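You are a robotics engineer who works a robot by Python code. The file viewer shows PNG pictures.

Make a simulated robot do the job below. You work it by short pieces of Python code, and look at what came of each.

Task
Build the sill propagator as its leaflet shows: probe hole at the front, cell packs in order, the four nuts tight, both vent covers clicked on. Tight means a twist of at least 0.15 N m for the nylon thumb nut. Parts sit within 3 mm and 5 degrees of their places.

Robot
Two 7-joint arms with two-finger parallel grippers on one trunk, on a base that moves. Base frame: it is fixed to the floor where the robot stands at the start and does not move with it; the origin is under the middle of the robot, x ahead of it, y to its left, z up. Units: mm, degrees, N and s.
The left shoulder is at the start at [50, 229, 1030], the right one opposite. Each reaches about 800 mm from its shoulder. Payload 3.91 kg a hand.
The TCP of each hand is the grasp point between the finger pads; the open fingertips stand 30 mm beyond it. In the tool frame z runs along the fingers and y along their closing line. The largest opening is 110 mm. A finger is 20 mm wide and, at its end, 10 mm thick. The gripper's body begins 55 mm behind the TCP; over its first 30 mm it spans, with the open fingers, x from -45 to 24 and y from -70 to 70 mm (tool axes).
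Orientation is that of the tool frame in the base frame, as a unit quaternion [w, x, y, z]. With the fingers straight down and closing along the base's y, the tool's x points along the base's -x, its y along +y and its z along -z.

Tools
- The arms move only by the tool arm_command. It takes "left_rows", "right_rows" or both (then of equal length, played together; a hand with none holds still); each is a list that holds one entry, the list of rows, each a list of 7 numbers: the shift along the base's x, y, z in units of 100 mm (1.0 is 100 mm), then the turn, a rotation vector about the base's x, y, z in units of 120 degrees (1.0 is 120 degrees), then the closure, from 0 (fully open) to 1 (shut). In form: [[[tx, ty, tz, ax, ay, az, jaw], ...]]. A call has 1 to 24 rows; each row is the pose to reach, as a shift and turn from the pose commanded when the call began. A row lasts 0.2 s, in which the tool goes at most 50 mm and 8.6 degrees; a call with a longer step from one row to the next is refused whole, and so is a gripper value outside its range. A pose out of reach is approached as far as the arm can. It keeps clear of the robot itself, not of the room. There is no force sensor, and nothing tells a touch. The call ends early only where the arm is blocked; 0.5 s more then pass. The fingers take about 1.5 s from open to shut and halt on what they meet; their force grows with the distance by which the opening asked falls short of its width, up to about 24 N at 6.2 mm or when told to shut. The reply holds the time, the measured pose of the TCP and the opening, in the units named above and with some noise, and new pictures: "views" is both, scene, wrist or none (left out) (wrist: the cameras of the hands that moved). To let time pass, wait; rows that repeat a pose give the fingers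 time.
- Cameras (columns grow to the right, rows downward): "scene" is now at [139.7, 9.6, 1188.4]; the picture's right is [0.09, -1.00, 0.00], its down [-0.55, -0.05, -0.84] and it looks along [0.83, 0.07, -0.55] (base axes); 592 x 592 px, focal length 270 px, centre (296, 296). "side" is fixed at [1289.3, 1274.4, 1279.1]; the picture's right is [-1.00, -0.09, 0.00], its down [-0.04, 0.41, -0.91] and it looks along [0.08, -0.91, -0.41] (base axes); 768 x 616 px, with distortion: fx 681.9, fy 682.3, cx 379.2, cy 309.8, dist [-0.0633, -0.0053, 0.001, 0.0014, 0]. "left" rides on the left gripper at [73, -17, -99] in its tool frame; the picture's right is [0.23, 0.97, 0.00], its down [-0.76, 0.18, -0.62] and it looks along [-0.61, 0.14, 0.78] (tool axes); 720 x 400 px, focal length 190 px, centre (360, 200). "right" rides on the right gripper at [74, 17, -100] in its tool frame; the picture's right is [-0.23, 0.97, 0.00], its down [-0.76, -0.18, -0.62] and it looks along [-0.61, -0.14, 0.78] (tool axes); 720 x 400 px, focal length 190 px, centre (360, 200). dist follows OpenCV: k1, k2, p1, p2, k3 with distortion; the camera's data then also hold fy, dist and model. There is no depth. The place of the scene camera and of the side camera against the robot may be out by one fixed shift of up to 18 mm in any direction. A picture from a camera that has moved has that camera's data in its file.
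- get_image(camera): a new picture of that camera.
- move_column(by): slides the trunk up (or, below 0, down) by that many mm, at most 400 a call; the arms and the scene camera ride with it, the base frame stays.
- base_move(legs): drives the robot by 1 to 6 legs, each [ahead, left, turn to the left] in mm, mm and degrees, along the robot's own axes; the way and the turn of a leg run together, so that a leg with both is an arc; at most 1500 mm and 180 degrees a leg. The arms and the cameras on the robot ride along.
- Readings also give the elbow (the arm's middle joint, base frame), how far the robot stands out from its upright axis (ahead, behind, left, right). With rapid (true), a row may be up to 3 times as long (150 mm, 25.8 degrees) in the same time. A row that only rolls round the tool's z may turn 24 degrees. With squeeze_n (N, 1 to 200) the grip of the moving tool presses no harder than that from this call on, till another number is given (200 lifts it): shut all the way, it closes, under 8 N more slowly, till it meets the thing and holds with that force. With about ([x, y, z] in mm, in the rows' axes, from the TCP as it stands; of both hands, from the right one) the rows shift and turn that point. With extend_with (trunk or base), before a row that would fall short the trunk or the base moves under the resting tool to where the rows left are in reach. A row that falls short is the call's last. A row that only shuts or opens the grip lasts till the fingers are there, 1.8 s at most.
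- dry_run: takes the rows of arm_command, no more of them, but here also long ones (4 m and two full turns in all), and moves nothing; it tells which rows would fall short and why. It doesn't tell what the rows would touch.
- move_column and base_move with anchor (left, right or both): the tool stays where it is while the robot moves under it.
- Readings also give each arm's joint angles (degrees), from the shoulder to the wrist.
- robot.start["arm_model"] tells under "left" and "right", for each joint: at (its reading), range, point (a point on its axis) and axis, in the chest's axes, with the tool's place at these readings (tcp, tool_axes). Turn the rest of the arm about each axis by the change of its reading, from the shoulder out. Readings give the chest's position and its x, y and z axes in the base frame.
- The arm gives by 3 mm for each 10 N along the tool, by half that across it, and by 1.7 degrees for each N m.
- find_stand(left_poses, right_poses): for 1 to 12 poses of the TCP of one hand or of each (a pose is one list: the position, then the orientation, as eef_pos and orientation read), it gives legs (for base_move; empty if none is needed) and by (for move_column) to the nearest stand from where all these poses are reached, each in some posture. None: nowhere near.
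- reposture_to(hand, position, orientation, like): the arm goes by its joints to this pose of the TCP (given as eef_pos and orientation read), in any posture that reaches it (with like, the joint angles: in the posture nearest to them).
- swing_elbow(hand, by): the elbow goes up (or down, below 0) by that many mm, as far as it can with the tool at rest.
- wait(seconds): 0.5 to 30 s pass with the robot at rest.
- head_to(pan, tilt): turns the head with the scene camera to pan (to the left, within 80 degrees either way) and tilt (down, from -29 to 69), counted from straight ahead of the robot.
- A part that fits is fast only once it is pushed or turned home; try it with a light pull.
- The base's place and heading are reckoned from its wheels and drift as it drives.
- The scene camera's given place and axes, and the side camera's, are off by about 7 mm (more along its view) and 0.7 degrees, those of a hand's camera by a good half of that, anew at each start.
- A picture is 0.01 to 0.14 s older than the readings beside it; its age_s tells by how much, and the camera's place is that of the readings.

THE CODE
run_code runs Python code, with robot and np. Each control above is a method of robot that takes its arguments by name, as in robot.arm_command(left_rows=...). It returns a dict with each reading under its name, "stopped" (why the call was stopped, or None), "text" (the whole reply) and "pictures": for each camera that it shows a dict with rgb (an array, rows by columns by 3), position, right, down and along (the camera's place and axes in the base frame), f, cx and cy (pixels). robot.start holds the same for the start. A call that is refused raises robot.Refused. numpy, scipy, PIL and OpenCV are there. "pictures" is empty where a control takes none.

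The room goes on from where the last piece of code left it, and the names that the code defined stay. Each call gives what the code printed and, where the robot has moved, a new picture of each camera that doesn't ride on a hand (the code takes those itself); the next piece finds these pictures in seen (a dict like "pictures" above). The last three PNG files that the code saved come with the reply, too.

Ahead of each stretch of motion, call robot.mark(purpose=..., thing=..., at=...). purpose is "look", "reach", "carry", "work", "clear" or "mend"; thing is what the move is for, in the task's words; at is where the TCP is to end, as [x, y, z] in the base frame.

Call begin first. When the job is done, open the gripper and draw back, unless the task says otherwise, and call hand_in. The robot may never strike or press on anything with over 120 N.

Request:
begin()

```text
The code runs in /workdir/runs/start0.
t: 0.0
left_eef_pos: [313.6, 474.7, 1039.7]
left_orientation: [0.0, 0.0, 1.0, 0.0]
left_width: 109.7
left_joint angles: [123.5, -13.6, 86.3, 102.9, 55.7, 93.3, 88.6]
left_elbow: [306.1, 172.6, 1201.9]
right_eef_pos: [385.5, -158.1, 998.6]
right_orientation: [0.0, 0.0, 1.0, 0.0]
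right_width: 110.2
right_joint angles: [94.2, 40.0, -64.1, 111.2, -75.6, 115.2, -104.7]
right_elbow: [295.9, -414.0, 1054.1]
trunk travel left (down, up): [-250.0, 253.0]
robot x, y, heading: [-1.7, -0.7, 0.1]
stands out: [430.0, 295.0, 545.0, 483.0]
chest position: [0.6, -0.6, 1029.6]
chest axes: [[1.0, 0.0, 0.0], [0.0, 1.0, 0.0], [0.0, 0.0, 1.0]]
head pan, tilt: [5.0, 33.3]
at 0 s; pictures: scene, side
```

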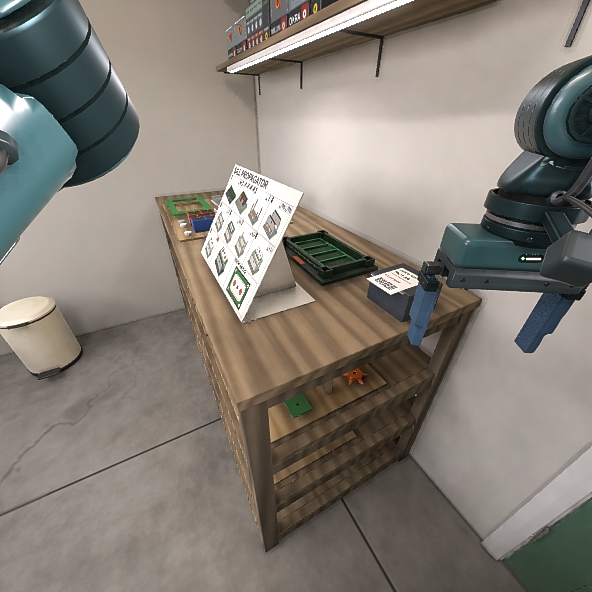

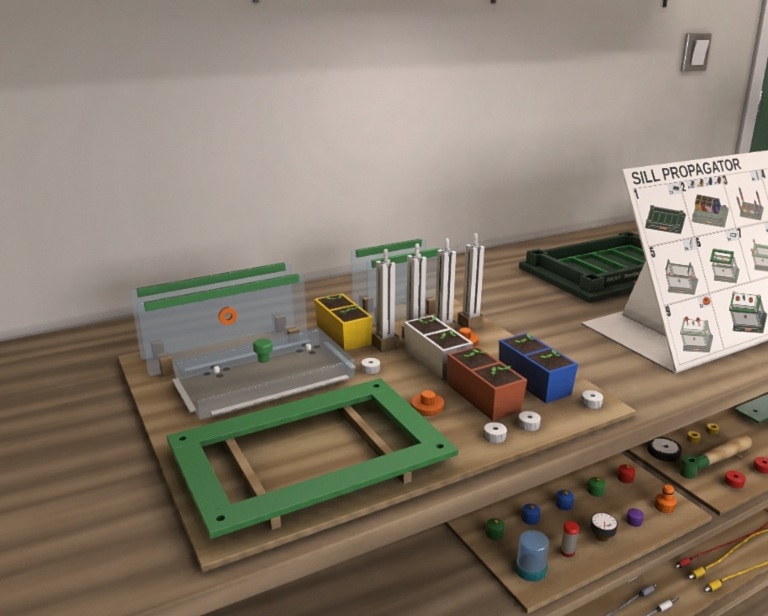

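```python
import pprint
from PIL import Image
for k,v in robot.start.items():
    if k=='pictures':
        for c,p in v.items():
            print(c,{a:(b if a!='rgb' else b.shape) for a,b in p.items()})
    else:
        print(k); pprint.pprint(v,width=160)
print([m for m in dir(robot) if not m.startswith('_')])
```

```text
stopped
None
text
('t: 0.0\n'
 'left_eef_pos: [313.6, 474.7, 1039.7]\n'
 'left_orientation: [0.0, 0.0, 1.0, 0.0]\n'
 'left_width: 109.7\n'
 'left_joint angles: [123.5, -13.6, 86.3, 102.9, 55.7, 93.3, 88.6]\n'
 'left_elbow: [306.1, 172.6, 1201.9]\n'
 'right_eef_pos: [385.5, -158.1, 998.6]\n'
 'right_orientation: [0.0, 0.0, 1.0, 0.0]\n'
 'right_width: 110.2\n'
 'right_joint angles: [94.2, 40.0, -64.1, 111.2, -75.6, 115.2, -104.7]\n'
 'right_elbow: [295.9, -414.0, 1054.1]\n'
 'trunk travel left (down, up): [-250.0, 253.0]\n'
 'robot x, y, heading: [-1.7, -0.7, 0.1]\n'
 'stands out: [430.0, 295.0, 545.0, 483.0]\n'
 'chest position: [0.6, -0.6, 1029.6]\n'
 'chest axes: [[1.0, 0.0, 0.0], [0.0, 1.0, 0.0], [0.0, 0.0, 1.0]]\n'
 'head pan, tilt: [5.0, 33.3]')
t
0.0
left_eef_pos
[313.6, 474.7, 1039.7]
left_orientation
[0.0, 0.0, 1.0, 0.0]
left_width
109.7
left_joint angles
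[123.5, -13.6, 86.3, 102.9, 55.7, 93.3, 88.6]
left_elbow
[306.1, 172.6, 1201.9]
right_eef_pos
[385.5, -158.1, 998.6]
right_orientation
[0.0, 0.0, 1.0, 0.0]
right_width
110.2
right_joint angles
[94.2, 40.0, -64.1, 111.2, -75.6, 115.2, -104.7]
right_elbow
[295.9, -414.0, 1054.1]
trunk travel left (down, up)
[-250.0, 253.0]
robot x, y, heading
[-1.7, -0.7, 0.1]
stands out
[430.0, 295.0, 545.0, 483.0]
chest position
[0.6, -0.6, 1029.6]
chest axes
[[1.0, 0.0, 0.0], [0.0, 1.0, 0.0], [0.0, 0.0, 1.0]]
head pan, tilt
[5.0, 33.3]
scene {'position': array([ 139.7,    9.6, 1188.4]), 'right': array([ 0.087 , -0.9962,  0.    ]), 'down': array([-0.5467, -0.0478, -0.836 ]), 'along': array([ 0.8328,  0.0728, -0.5488]), 'f': 270.5, 'cx': 296.0, 'cy': 296.0, 'age_s': 0.028, 'rgb': (592, 592, 3)}
right {'position': array([ 311.8, -142.1, 1098.7]), 'right': array([2.266e-01, 9.740e-01, 4.000e-04]), 'down': array([ 0.7615, -0.1774,  0.6234]), 'along': array([ 0.6072, -0.141 , -0.782 ]), 'f': 190.4, 'cx': 360.0, 'cy': 200.0, 'age_s': 0.037, 'rgb': (400, 720, 3)}
left {'position': array([ 240.6,  455.2, 1138.7]), 'right': array([-0.2274,  0.9738,  0.0015]), 'down': array([0.762 , 0.1769, 0.6229]), 'along': array([ 0.6064,  0.1428, -0.7822]), 'f': 190.4, 'cx': 360.0, 'cy': 200.0, 'age_s': 0.038, 'rgb': (400, 720, 3)}
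side {'position': array([1289.3, 1274.4, 1279.1]), 'right': array([-0.9962, -0.0872,  0.    ]), 'down': array([-0.0356,  0.4066, -0.9129]), 'along': array([ 0.0796, -0.9094, -0.4082]), 'f': 681.9, 'cx': 379.2, 'cy': 309.8, 'fy': 682.3, 'dist': array([-0.0633, -0.0053,  0.001 ,  0.0014,  0.    ]), 'model': 'radial', 'age_s': 0.033, 'rgb': (616, 768, 3)}
arm_model
{'left': {'at': [123.47, -13.61, 86.32, 102.89, 55.68, 93.35, 88.59],
          'axis': [[0.0, -1.0, 0.0],
                   [-0.5515, 0.0, 0.8342],
                   [-0.8107, 0.2354, -0.536],
                   [-0.563, -0.0625, 0.8241],
                   [0.0245, -0.998, -0.0589],
                   [-0.9997, -0.0245, -0.0006],
                   [-0.0006, -0.0006, 1.0]],
          'point': [[50.0, 164.6, 0.0],
                    [50.0, 229.0, 0.0],
                    [125.4, 207.1, 49.8],
                    [304.5, 175.4, 169.8],
                    [318.7, 271.0, 186.7],
                    [313.7, 474.6, 198.8],
                    [313.8, 474.6, 143.8]],
          'range': [[-66.0, 170.0], [-23.0, 147.0], [-147.0, 147.0], [2.0, 144.0], [-164.0, 164.0], [-115.0, 115.0], [-172.0, 172.0]],
          'slides': [False, False, False, False, False, False, False],
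          'tcp': [313.8, 474.7, 8.8],
          'tool_axes': [[-1.0, 0.0001, -0.0006], [0.0001, 1.0, 0.0006], [0.0006, 0.0006, -1.0]]},
 'right': {'at': [94.2, 39.96, -64.1, 111.24, -75.58, 115.16, -104.73],
           'axis': [[0.0, -1.0, 0.0],
                    [0.0732, 0.0, -0.9973],
                    [0.7645, -0.6422, 0.0561],
                    [-0.3456, -0.3348, 0.8766],
                    [0.2302, 0.8754, 0.4252],
                    [-0.9671, 0.2544, 0.0],
                    [0.0, 0.0, -1.0]],
           'point': [[50.0, -164.6, 0.0],
                     [50.0, -229.0, 0.0],
                     [121.1, -288.7, 5.2],
                     [297.9, -414.3, 27.0],
                     [338.2, -337.2, 72.3],
                     [385.1, -158.7, 159.0],
                     [385.1, -158.7, 104.0]],
           'range': [[-66.0, 170.0], [-23.0, 147.0], [-147.0, 147.0], [2.0, 144.0], [-164.0, 164.0], [-115.0, 115.0], [-172.0, 172.0]],
           'slides': [False, False, False, False, False, False, False],
           'tcp': [385.1, -158.7, -31.0],
           'tool_axes': [[-1.0, 0.0001, 0.0], [0.0001, 1.0, 0.0], [0.0, 0.0, -1.0]]}}
['Refused', 'start']
at 0 s; pictures: none, as the robot has not moved
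```

```python
import cv2, os, numpy as np
from scipy.spatial.transform import Rotation as Rot
def save(p,name,box=None,s=1):
    im=p['rgb'] if isinstance(p,dict) else p
    if box is not None:
        x0,y0,x1,y1=box; im=im[y0:y1,x0:x1]
    im=cv2.resize(np.ascontiguousarray(im),None,fx=s,fy=s,interpolation=cv2.INTER_CUBIC)
    Image.fromarray(im).save(name)
def ray(p,u,v):
    if 'dist' in p and p.get('dist') is not None:
        K=np.array([[p['f'],0,p['cx']],[0,p.get('fy',p['f']),p['cy']],[0,0,1.]])
        x,y=cv2.undistortPoints(np.array([[[u,v]]],float),K,np.array(p['dist'],float))[0,0]
    else:
        x=(u-p['cx'])/p['f']; y=(v-p['cy'])/p['f']
    d=x*np.array(p['right'])+y*np.array(p['down'])+np.array(p['along'])
    return np.array(p['position'],float),d/np.linalg.norm(d)
def onz(p,u,v,z):
    o,d=ray(p,u,v); return o+d*(z-o[2])/d[2]
def proj(p,P):
    P=np.atleast_2d(np.array(P,float))-np.array(p['position'])
    z=P@np.array(p['along']); x=P@np.array(p['right'])/z; y=P@np.array(p['down'])/z
    if 'dist' in p and p.get('dist') is not None:
        k1,k2,p1,p2,k3=p['dist']; r2=x*x+y*y; k=1+k1*r2+k2*r2*r2+k3*r2**3
        x,y=x*k+2*p1*x*y+p2*(r2+2*x*x), y*k+p1*(r2+2*y*y)+2*p2*x*y
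    return np.stack([p['cx']+p['f']*x,p['cy']+p.get('fy',p['f'])*y],1)
def tri(obs):
    A=np.zeros((3,3));b=np.zeros(3);R=[]
    for p,u,v in obs:
        o,d=ray(p,u,v);M=np.eye(3)-np.outer(d,d);A+=M;b+=M@o;R.append((o,M))
    X=np.linalg.solve(A,b)
    return X,[round(float(np.linalg.norm(M@(X-o))),1) for o,M in R]
np.set_printoptions(precision=1,suppress=True,linewidth=160)
S0=robot.start['pictures']
r=robot.get_image(camera='side'); print(r.keys(), r['text'])
save(S0['side'],'a.png',(100,200,660,600),2.5)
save(S0['side'],'b.png',(500,130,768,390),5)
save(S0['scene'],'c.png',(140,140,460,360),4.5)
```

```text
dict_keys(['stopped', 'text', 'taken', 'pictures']) taken
at 0 s; pictures: a.png, b.png, c.png
```

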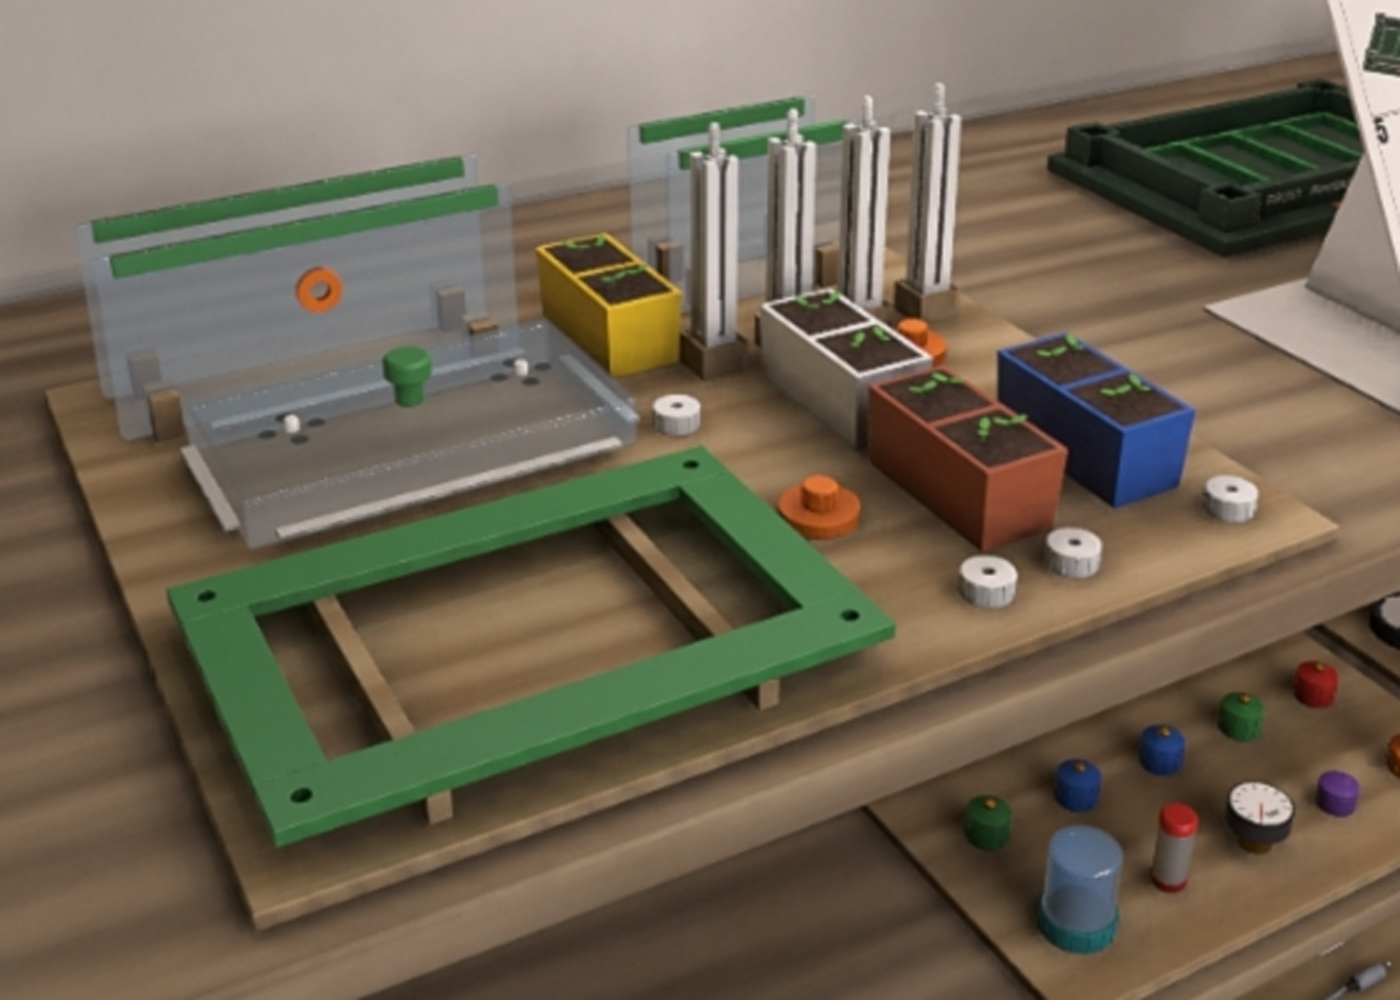

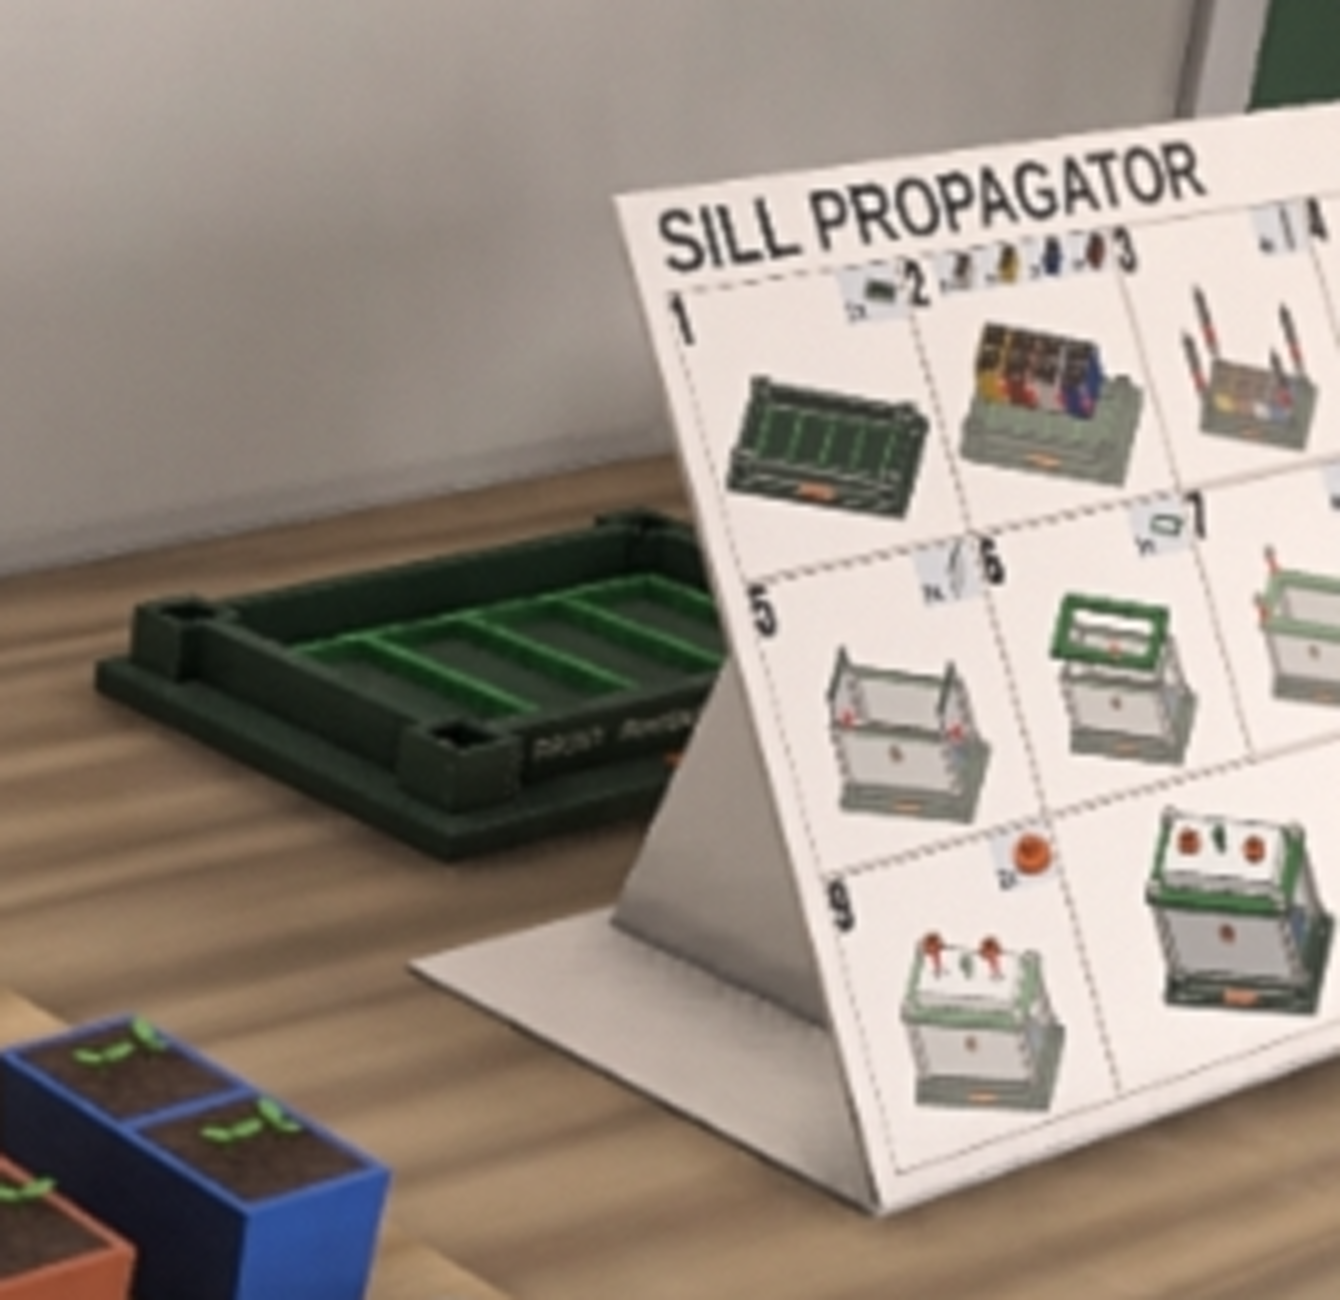

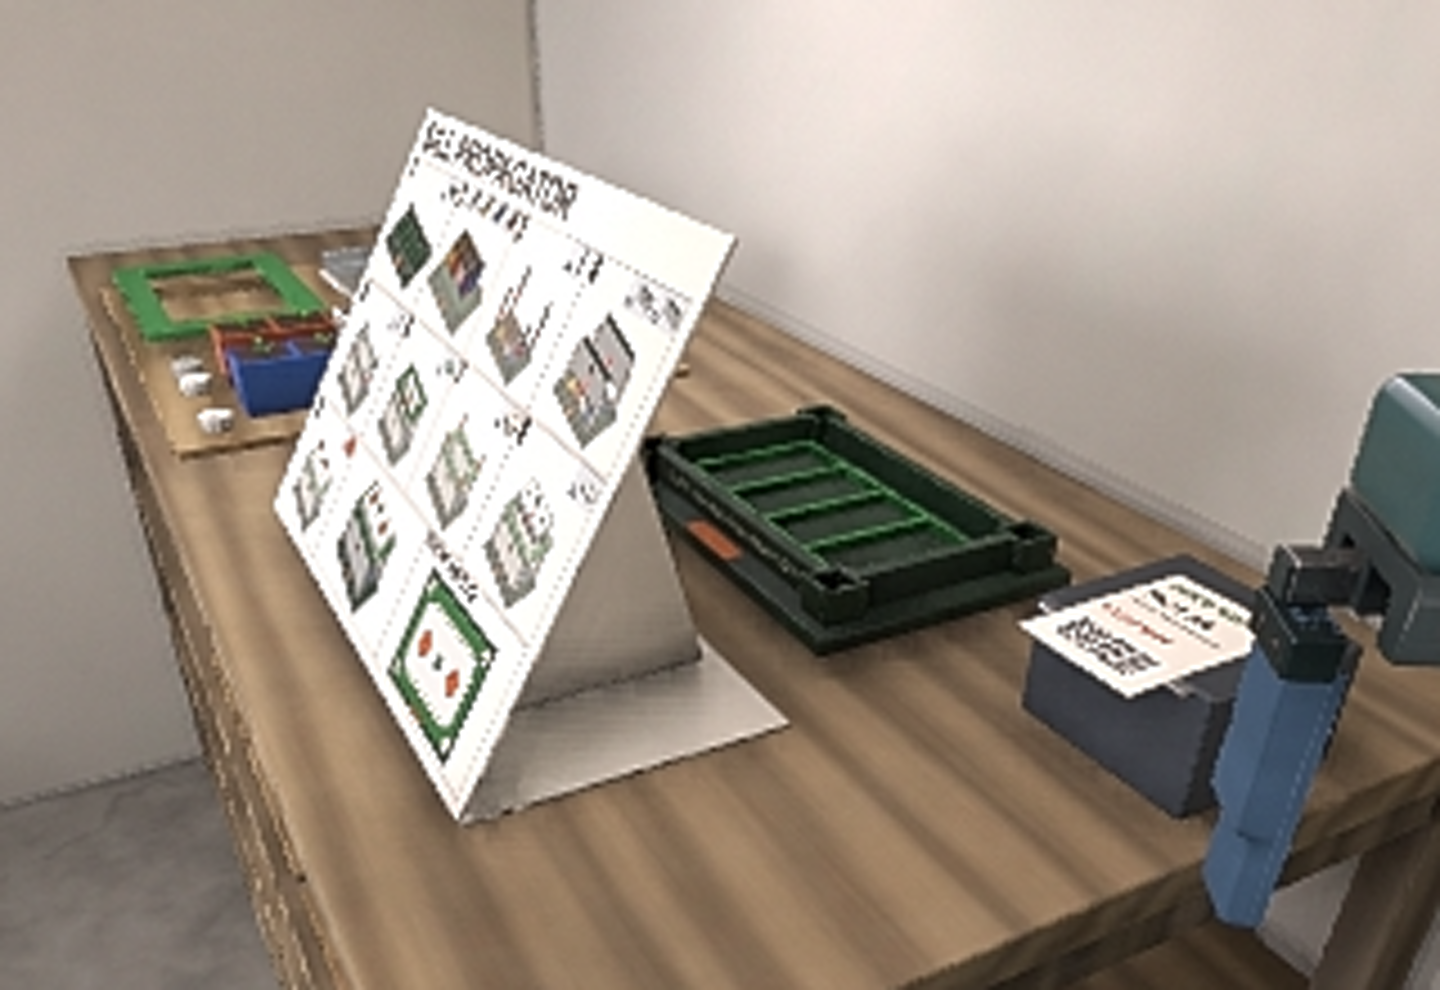

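```python
sc,sd=S0['scene'],S0['side']
print('leaf TL',tri([(sc,235.1,163.6),(sd,622.4,168.6)]))
print('leaf BL',tri([(sc,200.5,253),(sd,675.2,372.6)]))
print('board FR',tri([(sc,179.2,240.2),(sd,634.6,409.8)]))
print('frame FR',tri([(sc,140+142/4.5,140+335/4.5),(sd,100+893/2.5,200+628/2.5)]))
print('frame FL',tri([(sc,140+112/4.5,140+268/4.5),(sd,100+277/2.5,200+835/2.5)]))
print('tray back-left post',tri([(sc,140+818/4.5,140+410/4.5),(sd,500+182/5,130+607/5)]))
save(S0['left'],'a.png',None,2); save(S0['right'],'b.png',None,2); save(sc,'c.png',None,2)
```

```text
leaf TL (array([1025. ,  273.2, 1070.7]), [3.5, 3.5])
leaf BL (array([945.6, 403.3, 809.3]), [2.4, 2.4])
board FR (array([1032.4,  516.6,  815.7]), [3.2, 3.2])
frame FR (array([1260.3,  651.4,  837.5]), [4.3, 4.3])
frame FL (array([1490.8,  800. ,  838.8]), [6.8, 6.8])
tray back-left post (array([1094.7,   -0.4,  844.8]), [1.5, 1.5])
at 0 s; pictures: a.png, b.png, c.png
```

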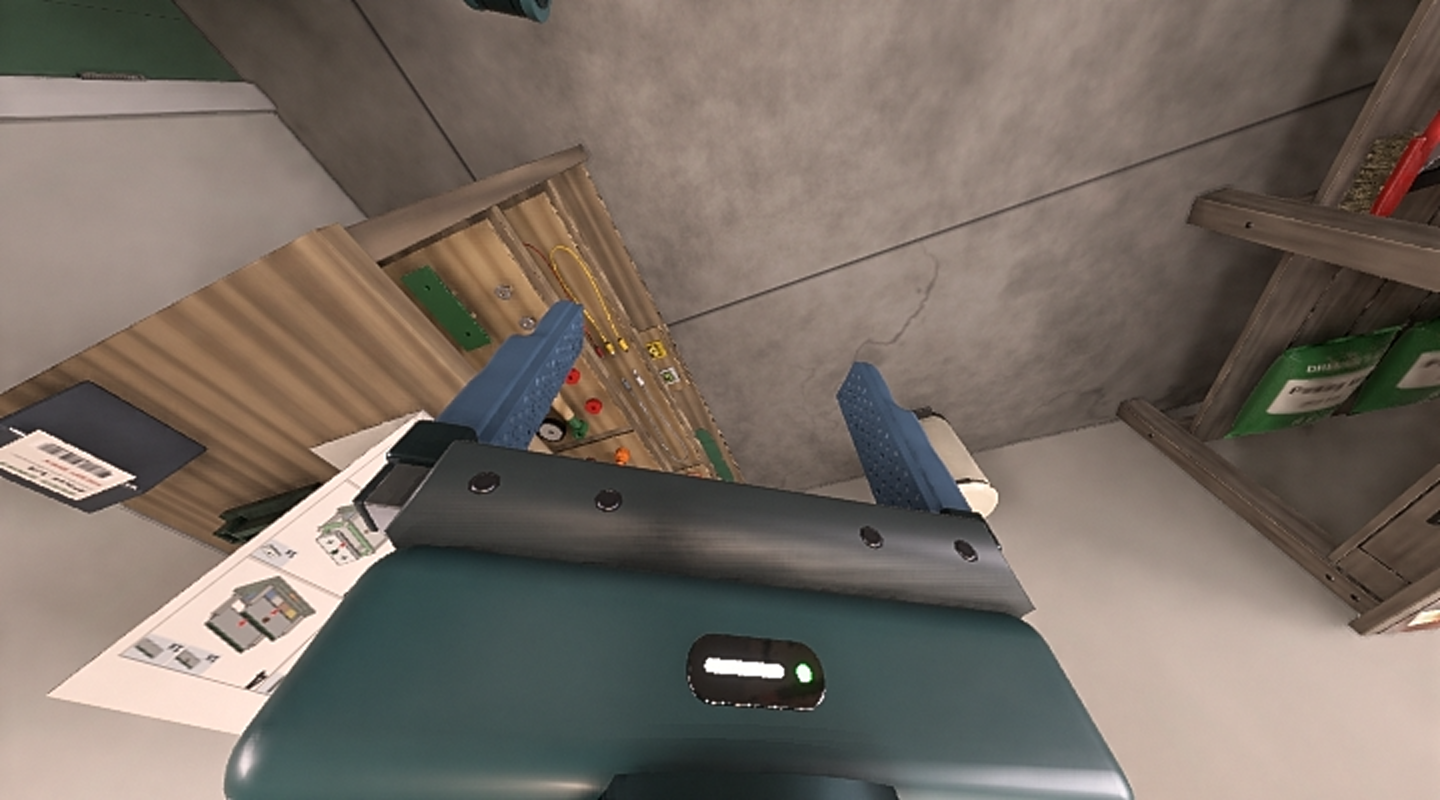

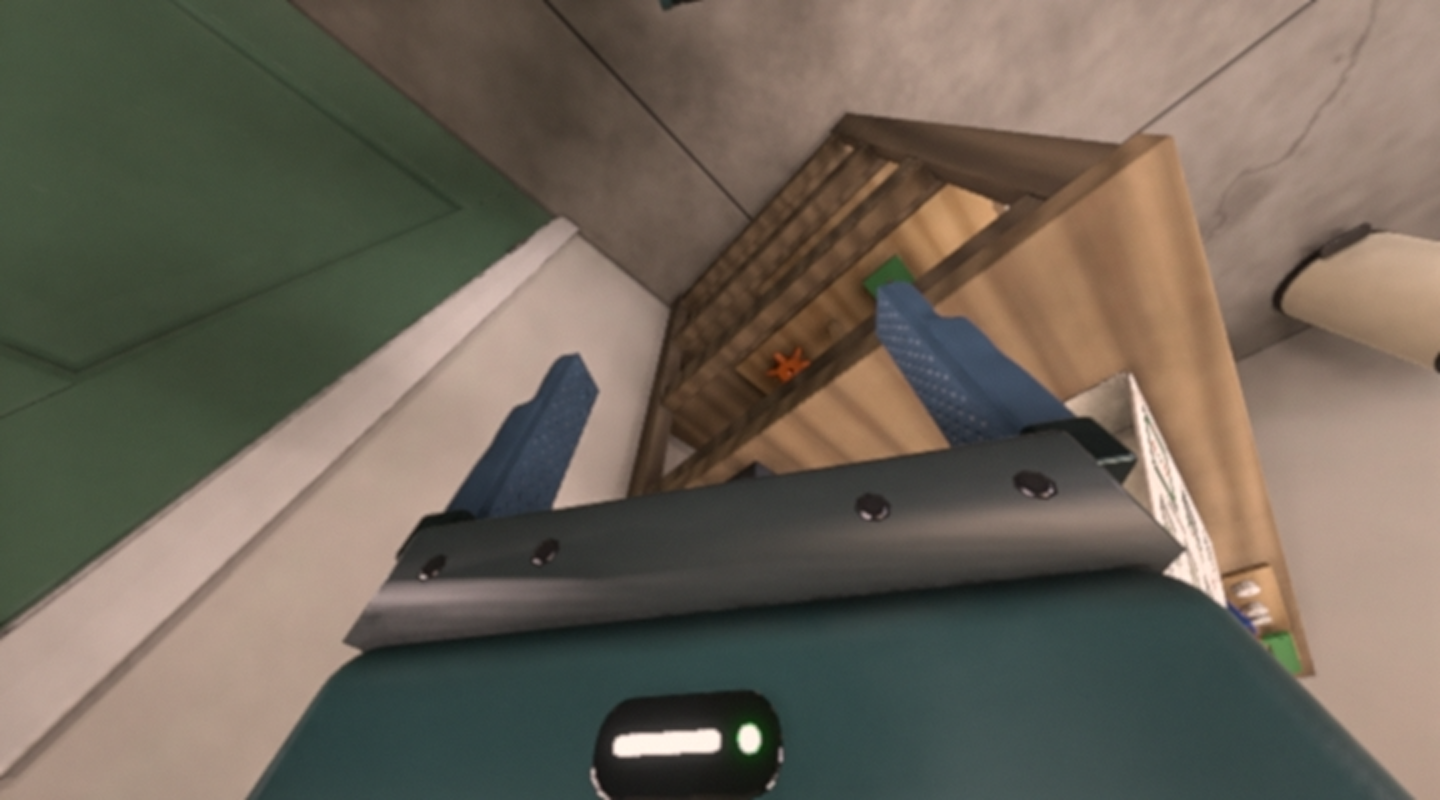

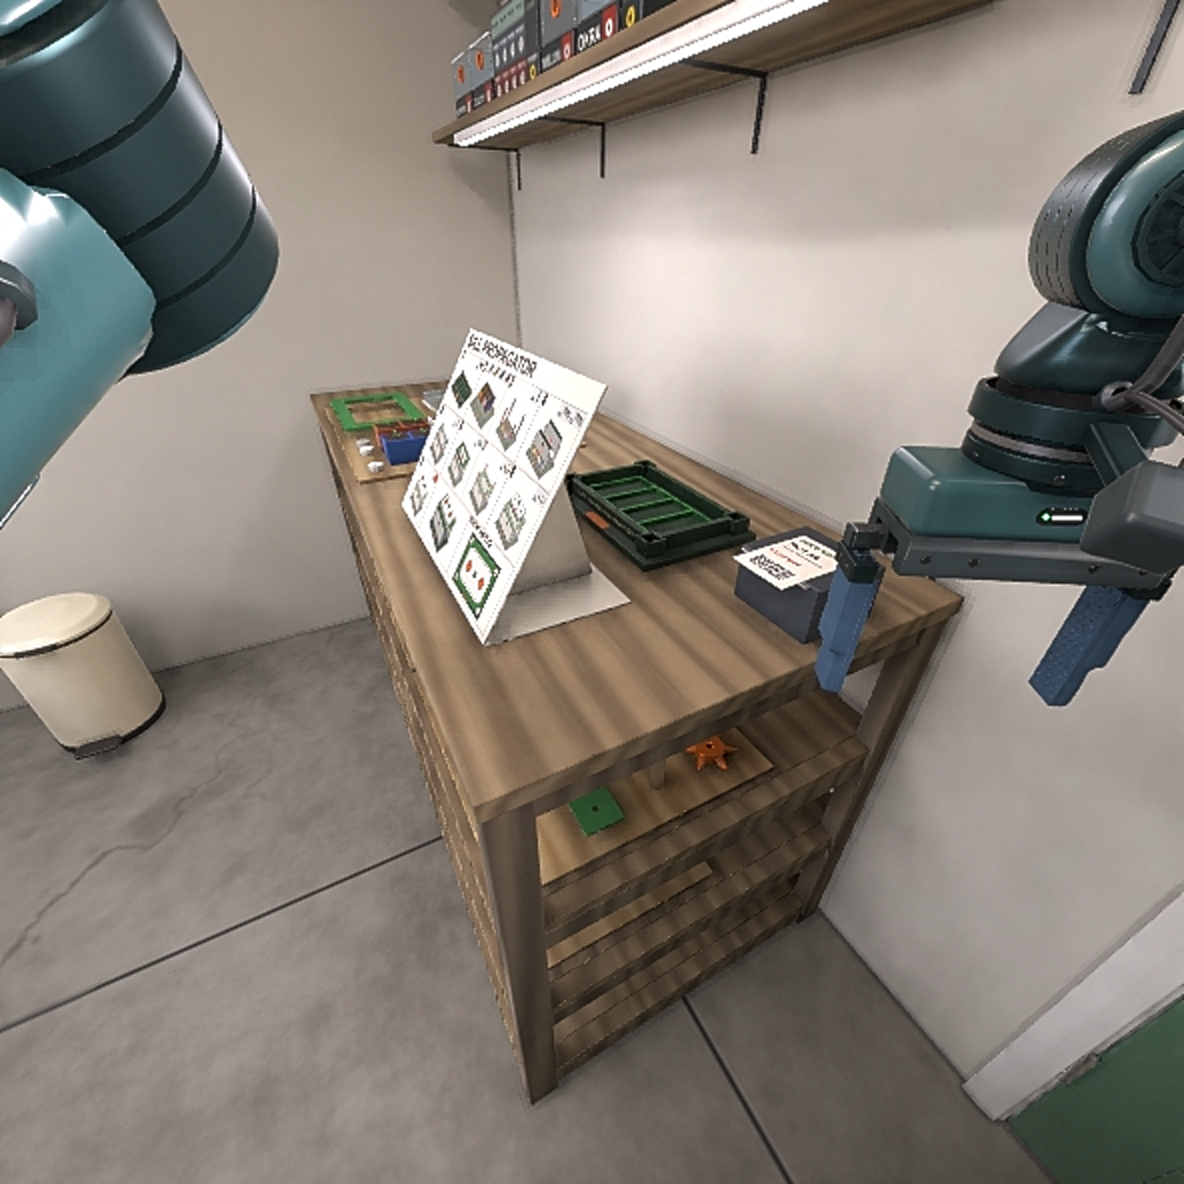

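```python
def ortho(p,z,x0,x1,y0,y1,s=1.0,ang=0,org=(0,0),grid=100):
    # image up = +X', left=+Y'
    X=np.arange(x1,x0,-1/s); Y=np.arange(y1,y0,-1/s)
    XX,YY=np.meshgrid(X,Y,indexing='ij')
    c,sn=np.cos(np.radians(ang)),np.sin(np.radians(ang))
    P=np.stack([org[0]+c*XX-sn*YY,org[1]+sn*XX+c*YY,np.full_like(XX,z)],-1).reshape(-1,3)
    uv=proj(p,P).astype(np.float32)
    zz=(P-p['position'])@p['along']; uv[zz<10]=-1
    if 'dist' in p:
        Q=P-p['position']; r2=((Q@p['right'])**2+(Q@p['down'])**2)/zz**2; uv[r2>1]=-1
    uv=uv.reshape(XX.shape+(2,))
    im=cv2.remap(np.ascontiguousarray(p['rgb']),uv[...,0],uv[...,1],cv2.INTER_CUBIC)
    if grid:
        for gx in range(int(np.ceil(x0/grid))*grid,int(x1),grid):
            v=int(round((x1-gx)*s)); cv2.line(im,(0,v),(12,v),(255,255,0),1); cv2.putText(im,str(gx),(14,v+4),0,0.4,(255,255,0),1)
            for gy in range(int(np.ceil(y0/grid))*grid,int(y1),grid):
                cv2.circle(im,(int(round((y1-gy)*s)),v),1,(0,255,255),-1)
        for gy in range(int(np.ceil(y0/grid))*grid,int(y1),grid):
            u=int(round((y1-gy)*s)); cv2.line(im,(u,0),(u,12),(255,255,0),1); cv2.putText(im,str(gy),(u-12,24),0,0.4,(255,255,0),1)
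    return im
for n,(u,v) in dict(FR=(237.5,405),FL=(155.5,197),BR=(481,297)).items(): print(n,onz(sc,u,v,808))
for n,(u,v) in dict(e1=(190,605),e2=(640,425),b1=(0,336),b2=(630,220)).items(): print(n,onz(sd,u,v,808))
print('bin',onz(sc,55,372,0),onz(sc,80,350,0),'wall',onz(sc,0,355,0),onz(sc,185,309,0))
Image.fromarray(ortho(sc,808,200,2000,-600,1200,0.6)).save('a.png')
Image.fromarray(ortho(sd,812,200,2000,-600,1200,0.6)).save('b.png')
lc=S0['left']
print('shelf',onz(lc,560,205,0),onz(lc,595,103,0))
```

```text
FR [394.7 125.1 808. ]
FL [1686.9  961.6  808. ]
BR [ 753.3 -410.   808. ]
e1 [1490.4  863.9  808. ]
e2 [1029.3  544.2  808. ]
b1 [1974.6  378.5  808. ]
b2 [ 820.7 -361.4  808. ]
bin [1052.1 1445.5    0. ] [1226.  1435.5    0. ] wall [1144.8 1882.8    0. ] [1695.   976.7    0. ]
shelf [ 818.  2198.9    0. ] [ 175.8 1756.7    0. ]
at 0 s; pictures: a.png, b.png
```

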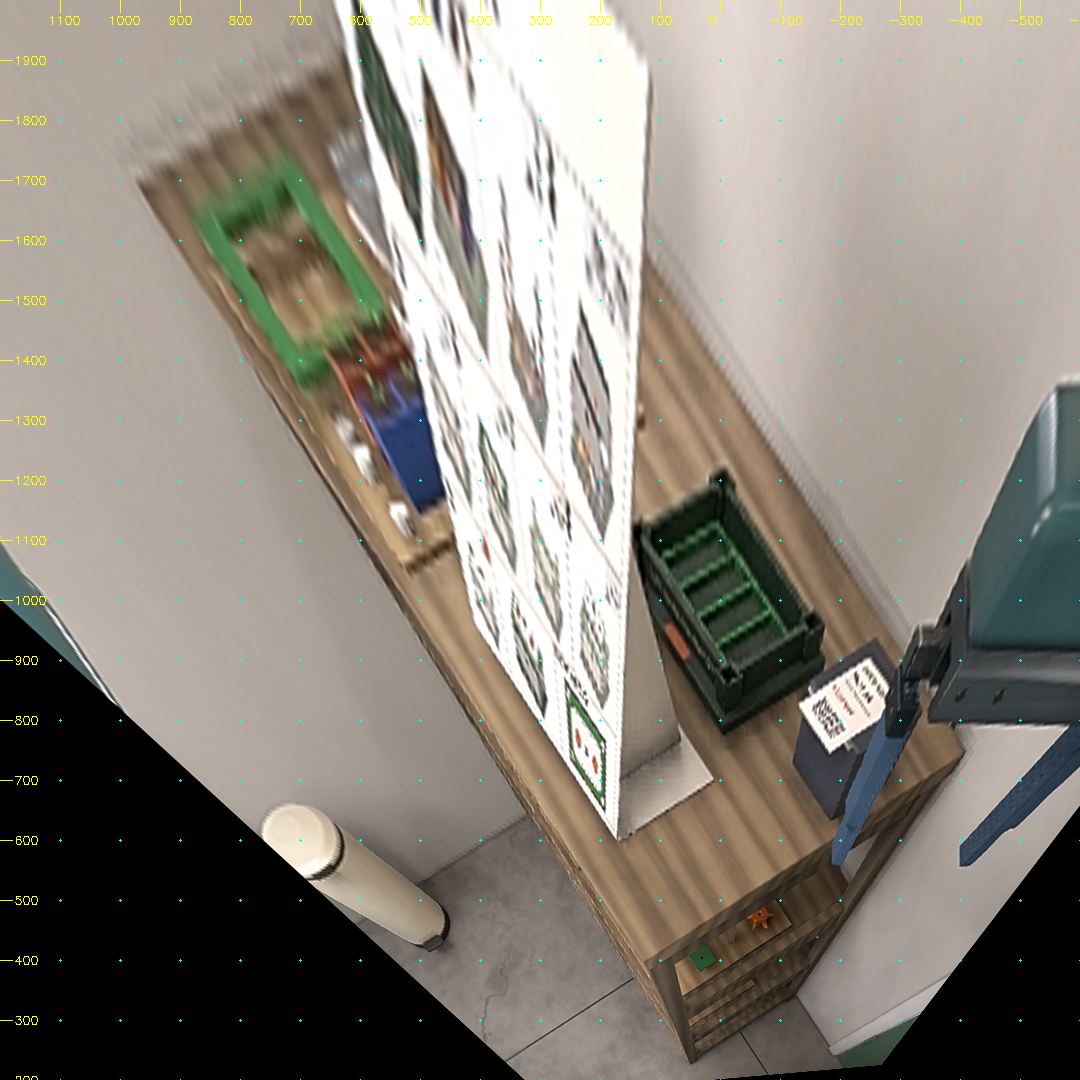

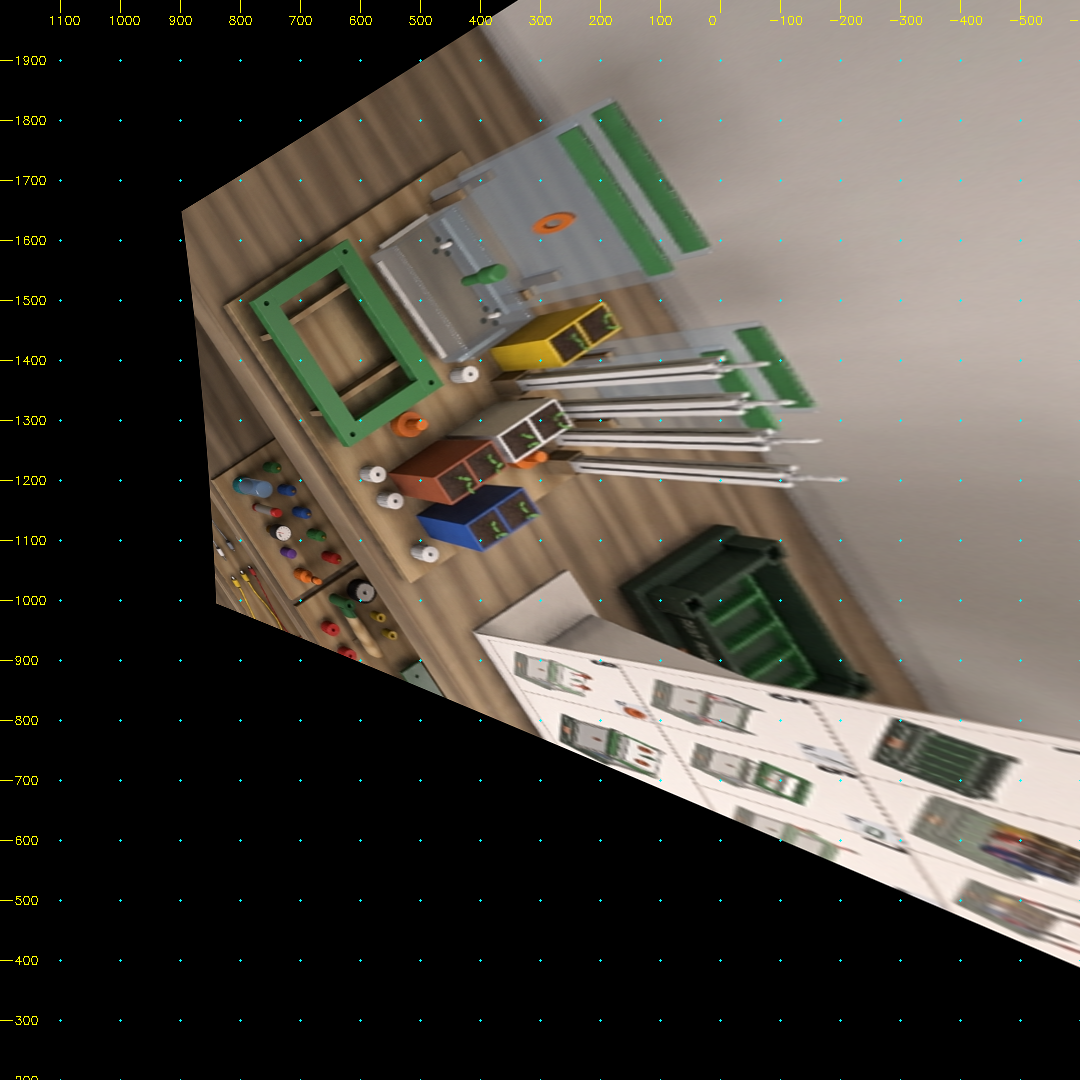

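```python
rc=S0['right']
for z in (0,100,200,300):
    print(z,onz(lc,270,11,z),onz(lc,235,3,z),onz(rc,335,4,z))
TH=-56.3; ORG=np.array([395.,125.])
def Rz(a): 
    a=np.radians(a); return np.array([[np.cos(a),-np.sin(a),0],[np.sin(a),np.cos(a),0],[0,0,1.]])
def B2W(p): return Rz(TH)@np.array(p,float)+np.array([*ORG,0])
def W2B(p): return Rz(TH).T@(np.array(p,float)-np.array([*ORG,0]))
def qof(R):
    x,y,z,w=Rot.from_matrix(R).as_quat(); return [w,x,y,z]
def Rof(q): return Rot.from_quat([q[1],q[2],q[3],q[0]]).as_matrix()
RD=np.diag([-1.,1,-1])
def pose(p,R): return [float(a) for a in p]+[float(a) for a in qof(R)]
Rd=Rz(TH)@RD
for hand in ('left_poses','right_poses'):
    r=robot.find_stand(**{hand:[pose(B2W([423,391,850]),Rd)]}); print(r['text'])
Image.fromarray(ortho(sc,815,-50,700,-50,1600,0.8,TH,ORG)).save('a.png')
Image.fromarray(ortho(sd,815,-50,700,-50,1600,0.8,TH,ORG)).save('b.png')
```

```text
0 [206.1  54.5   0. ] [214.5 -86.8   0. ] [ 152.5 -208.7    0. ]
100 [209.1  89.7 100. ] [216.8 -39.2 100. ] [ 167.  -202.6  100. ]
200 [212.1 124.9 200. ] [219.1   8.4 200. ] [ 181.5 -196.6  200. ]
300 [215.2 160.1 300. ] [221.4  56.  300. ] [ 196.  -190.5  300. ]
legs: [[300.0, -300.0, 0.0], [0.0, 0.0, -60.0]]
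by: 0.0
legs: [[300.0, -300.0, 0.0], [0.0, 0.0, 90.0]]
by: 0.0
at 0 s; pictures: scene, side, a.png, b.png
```

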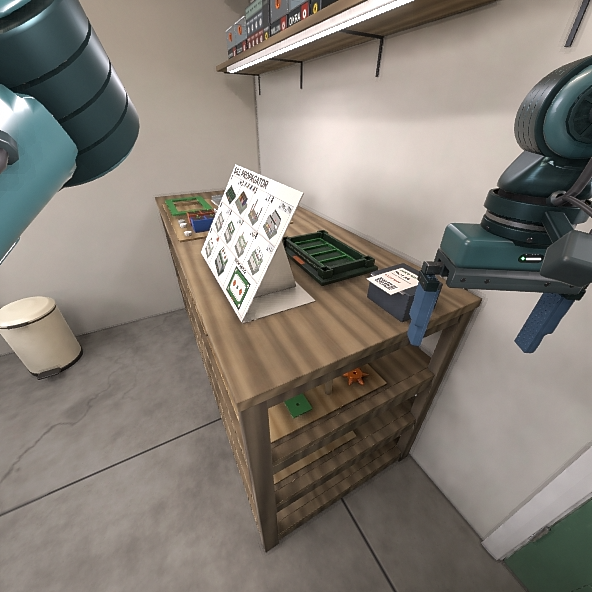

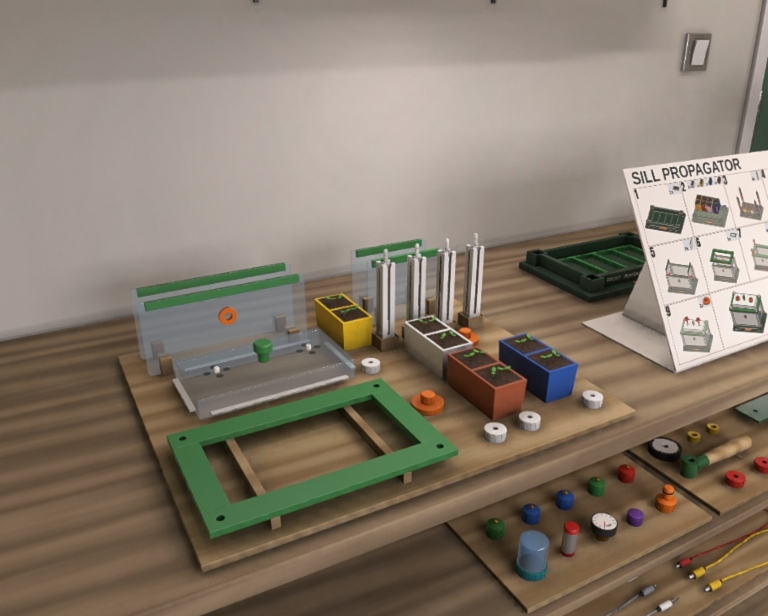

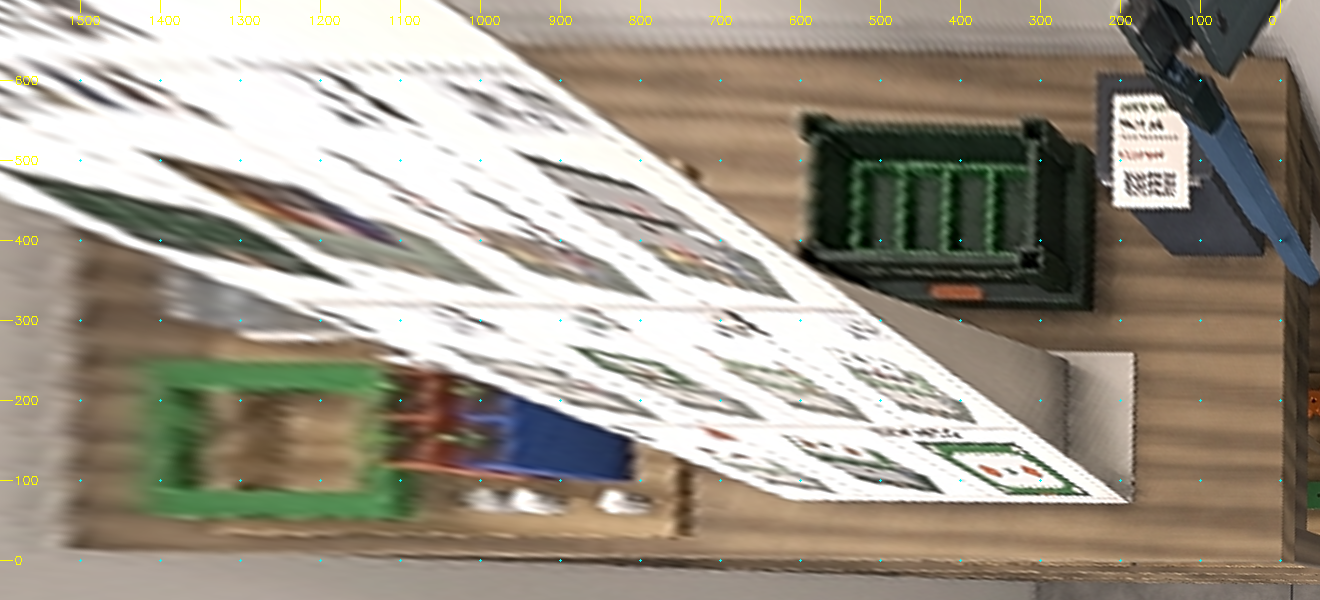

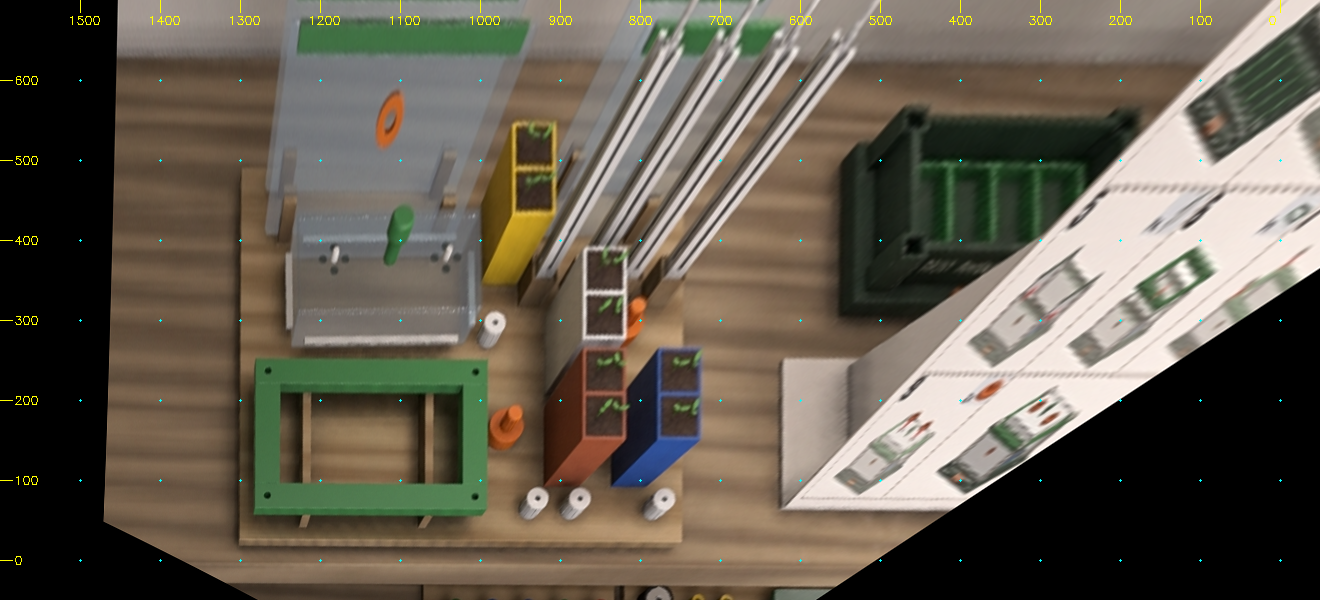

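```python
robot.mark(purpose='look',thing='the base and the floor beside the bench',at=[385,-158,999])
r=robot.head_to(pan=0,tilt=69); print(r['text'])
hb=r['pictures']['scene']; save(hb,'a.png',None,2)
Image.fromarray(ortho(hb,200,-400,600,-500,500,1)).save('b.png')
```

```text
t: 1.4
left_eef_pos: [313.6, 474.7, 1039.7]
left_orientation: [0.0, 0.0, 1.0, 0.0]
left_width: 109.7
left_joint angles: [123.5, -13.6, 86.3, 102.9, 55.7, 93.3, 88.6]
left_elbow: [306.1, 172.6, 1201.9]
right_eef_pos: [385.5, -158.1, 998.6]
right_orientation: [0.0, 0.0, 1.0, 0.0]
right_width: 110.2
right_joint angles: [94.2, 40.0, -64.1, 111.2, -75.6, 115.2, -104.7]
right_elbow: [295.9, -414.0, 1054.1]
trunk travel left (down, up): [-250.0, 253.0]
robot x, y, heading: [-1.7, -0.7, 0.1]
stands out: [430.0, 295.0, 545.0, 483.0]
chest position: [0.6, -0.6, 1029.6]
chest axes: [[1.0, 0.0, 0.0], [0.0, 1.0, 0.0], [0.0, 0.0, 1.0]]
head pan, tilt: [0.0, 68.7]
at 1 s; pictures: scene, side, a.png, b.png
```

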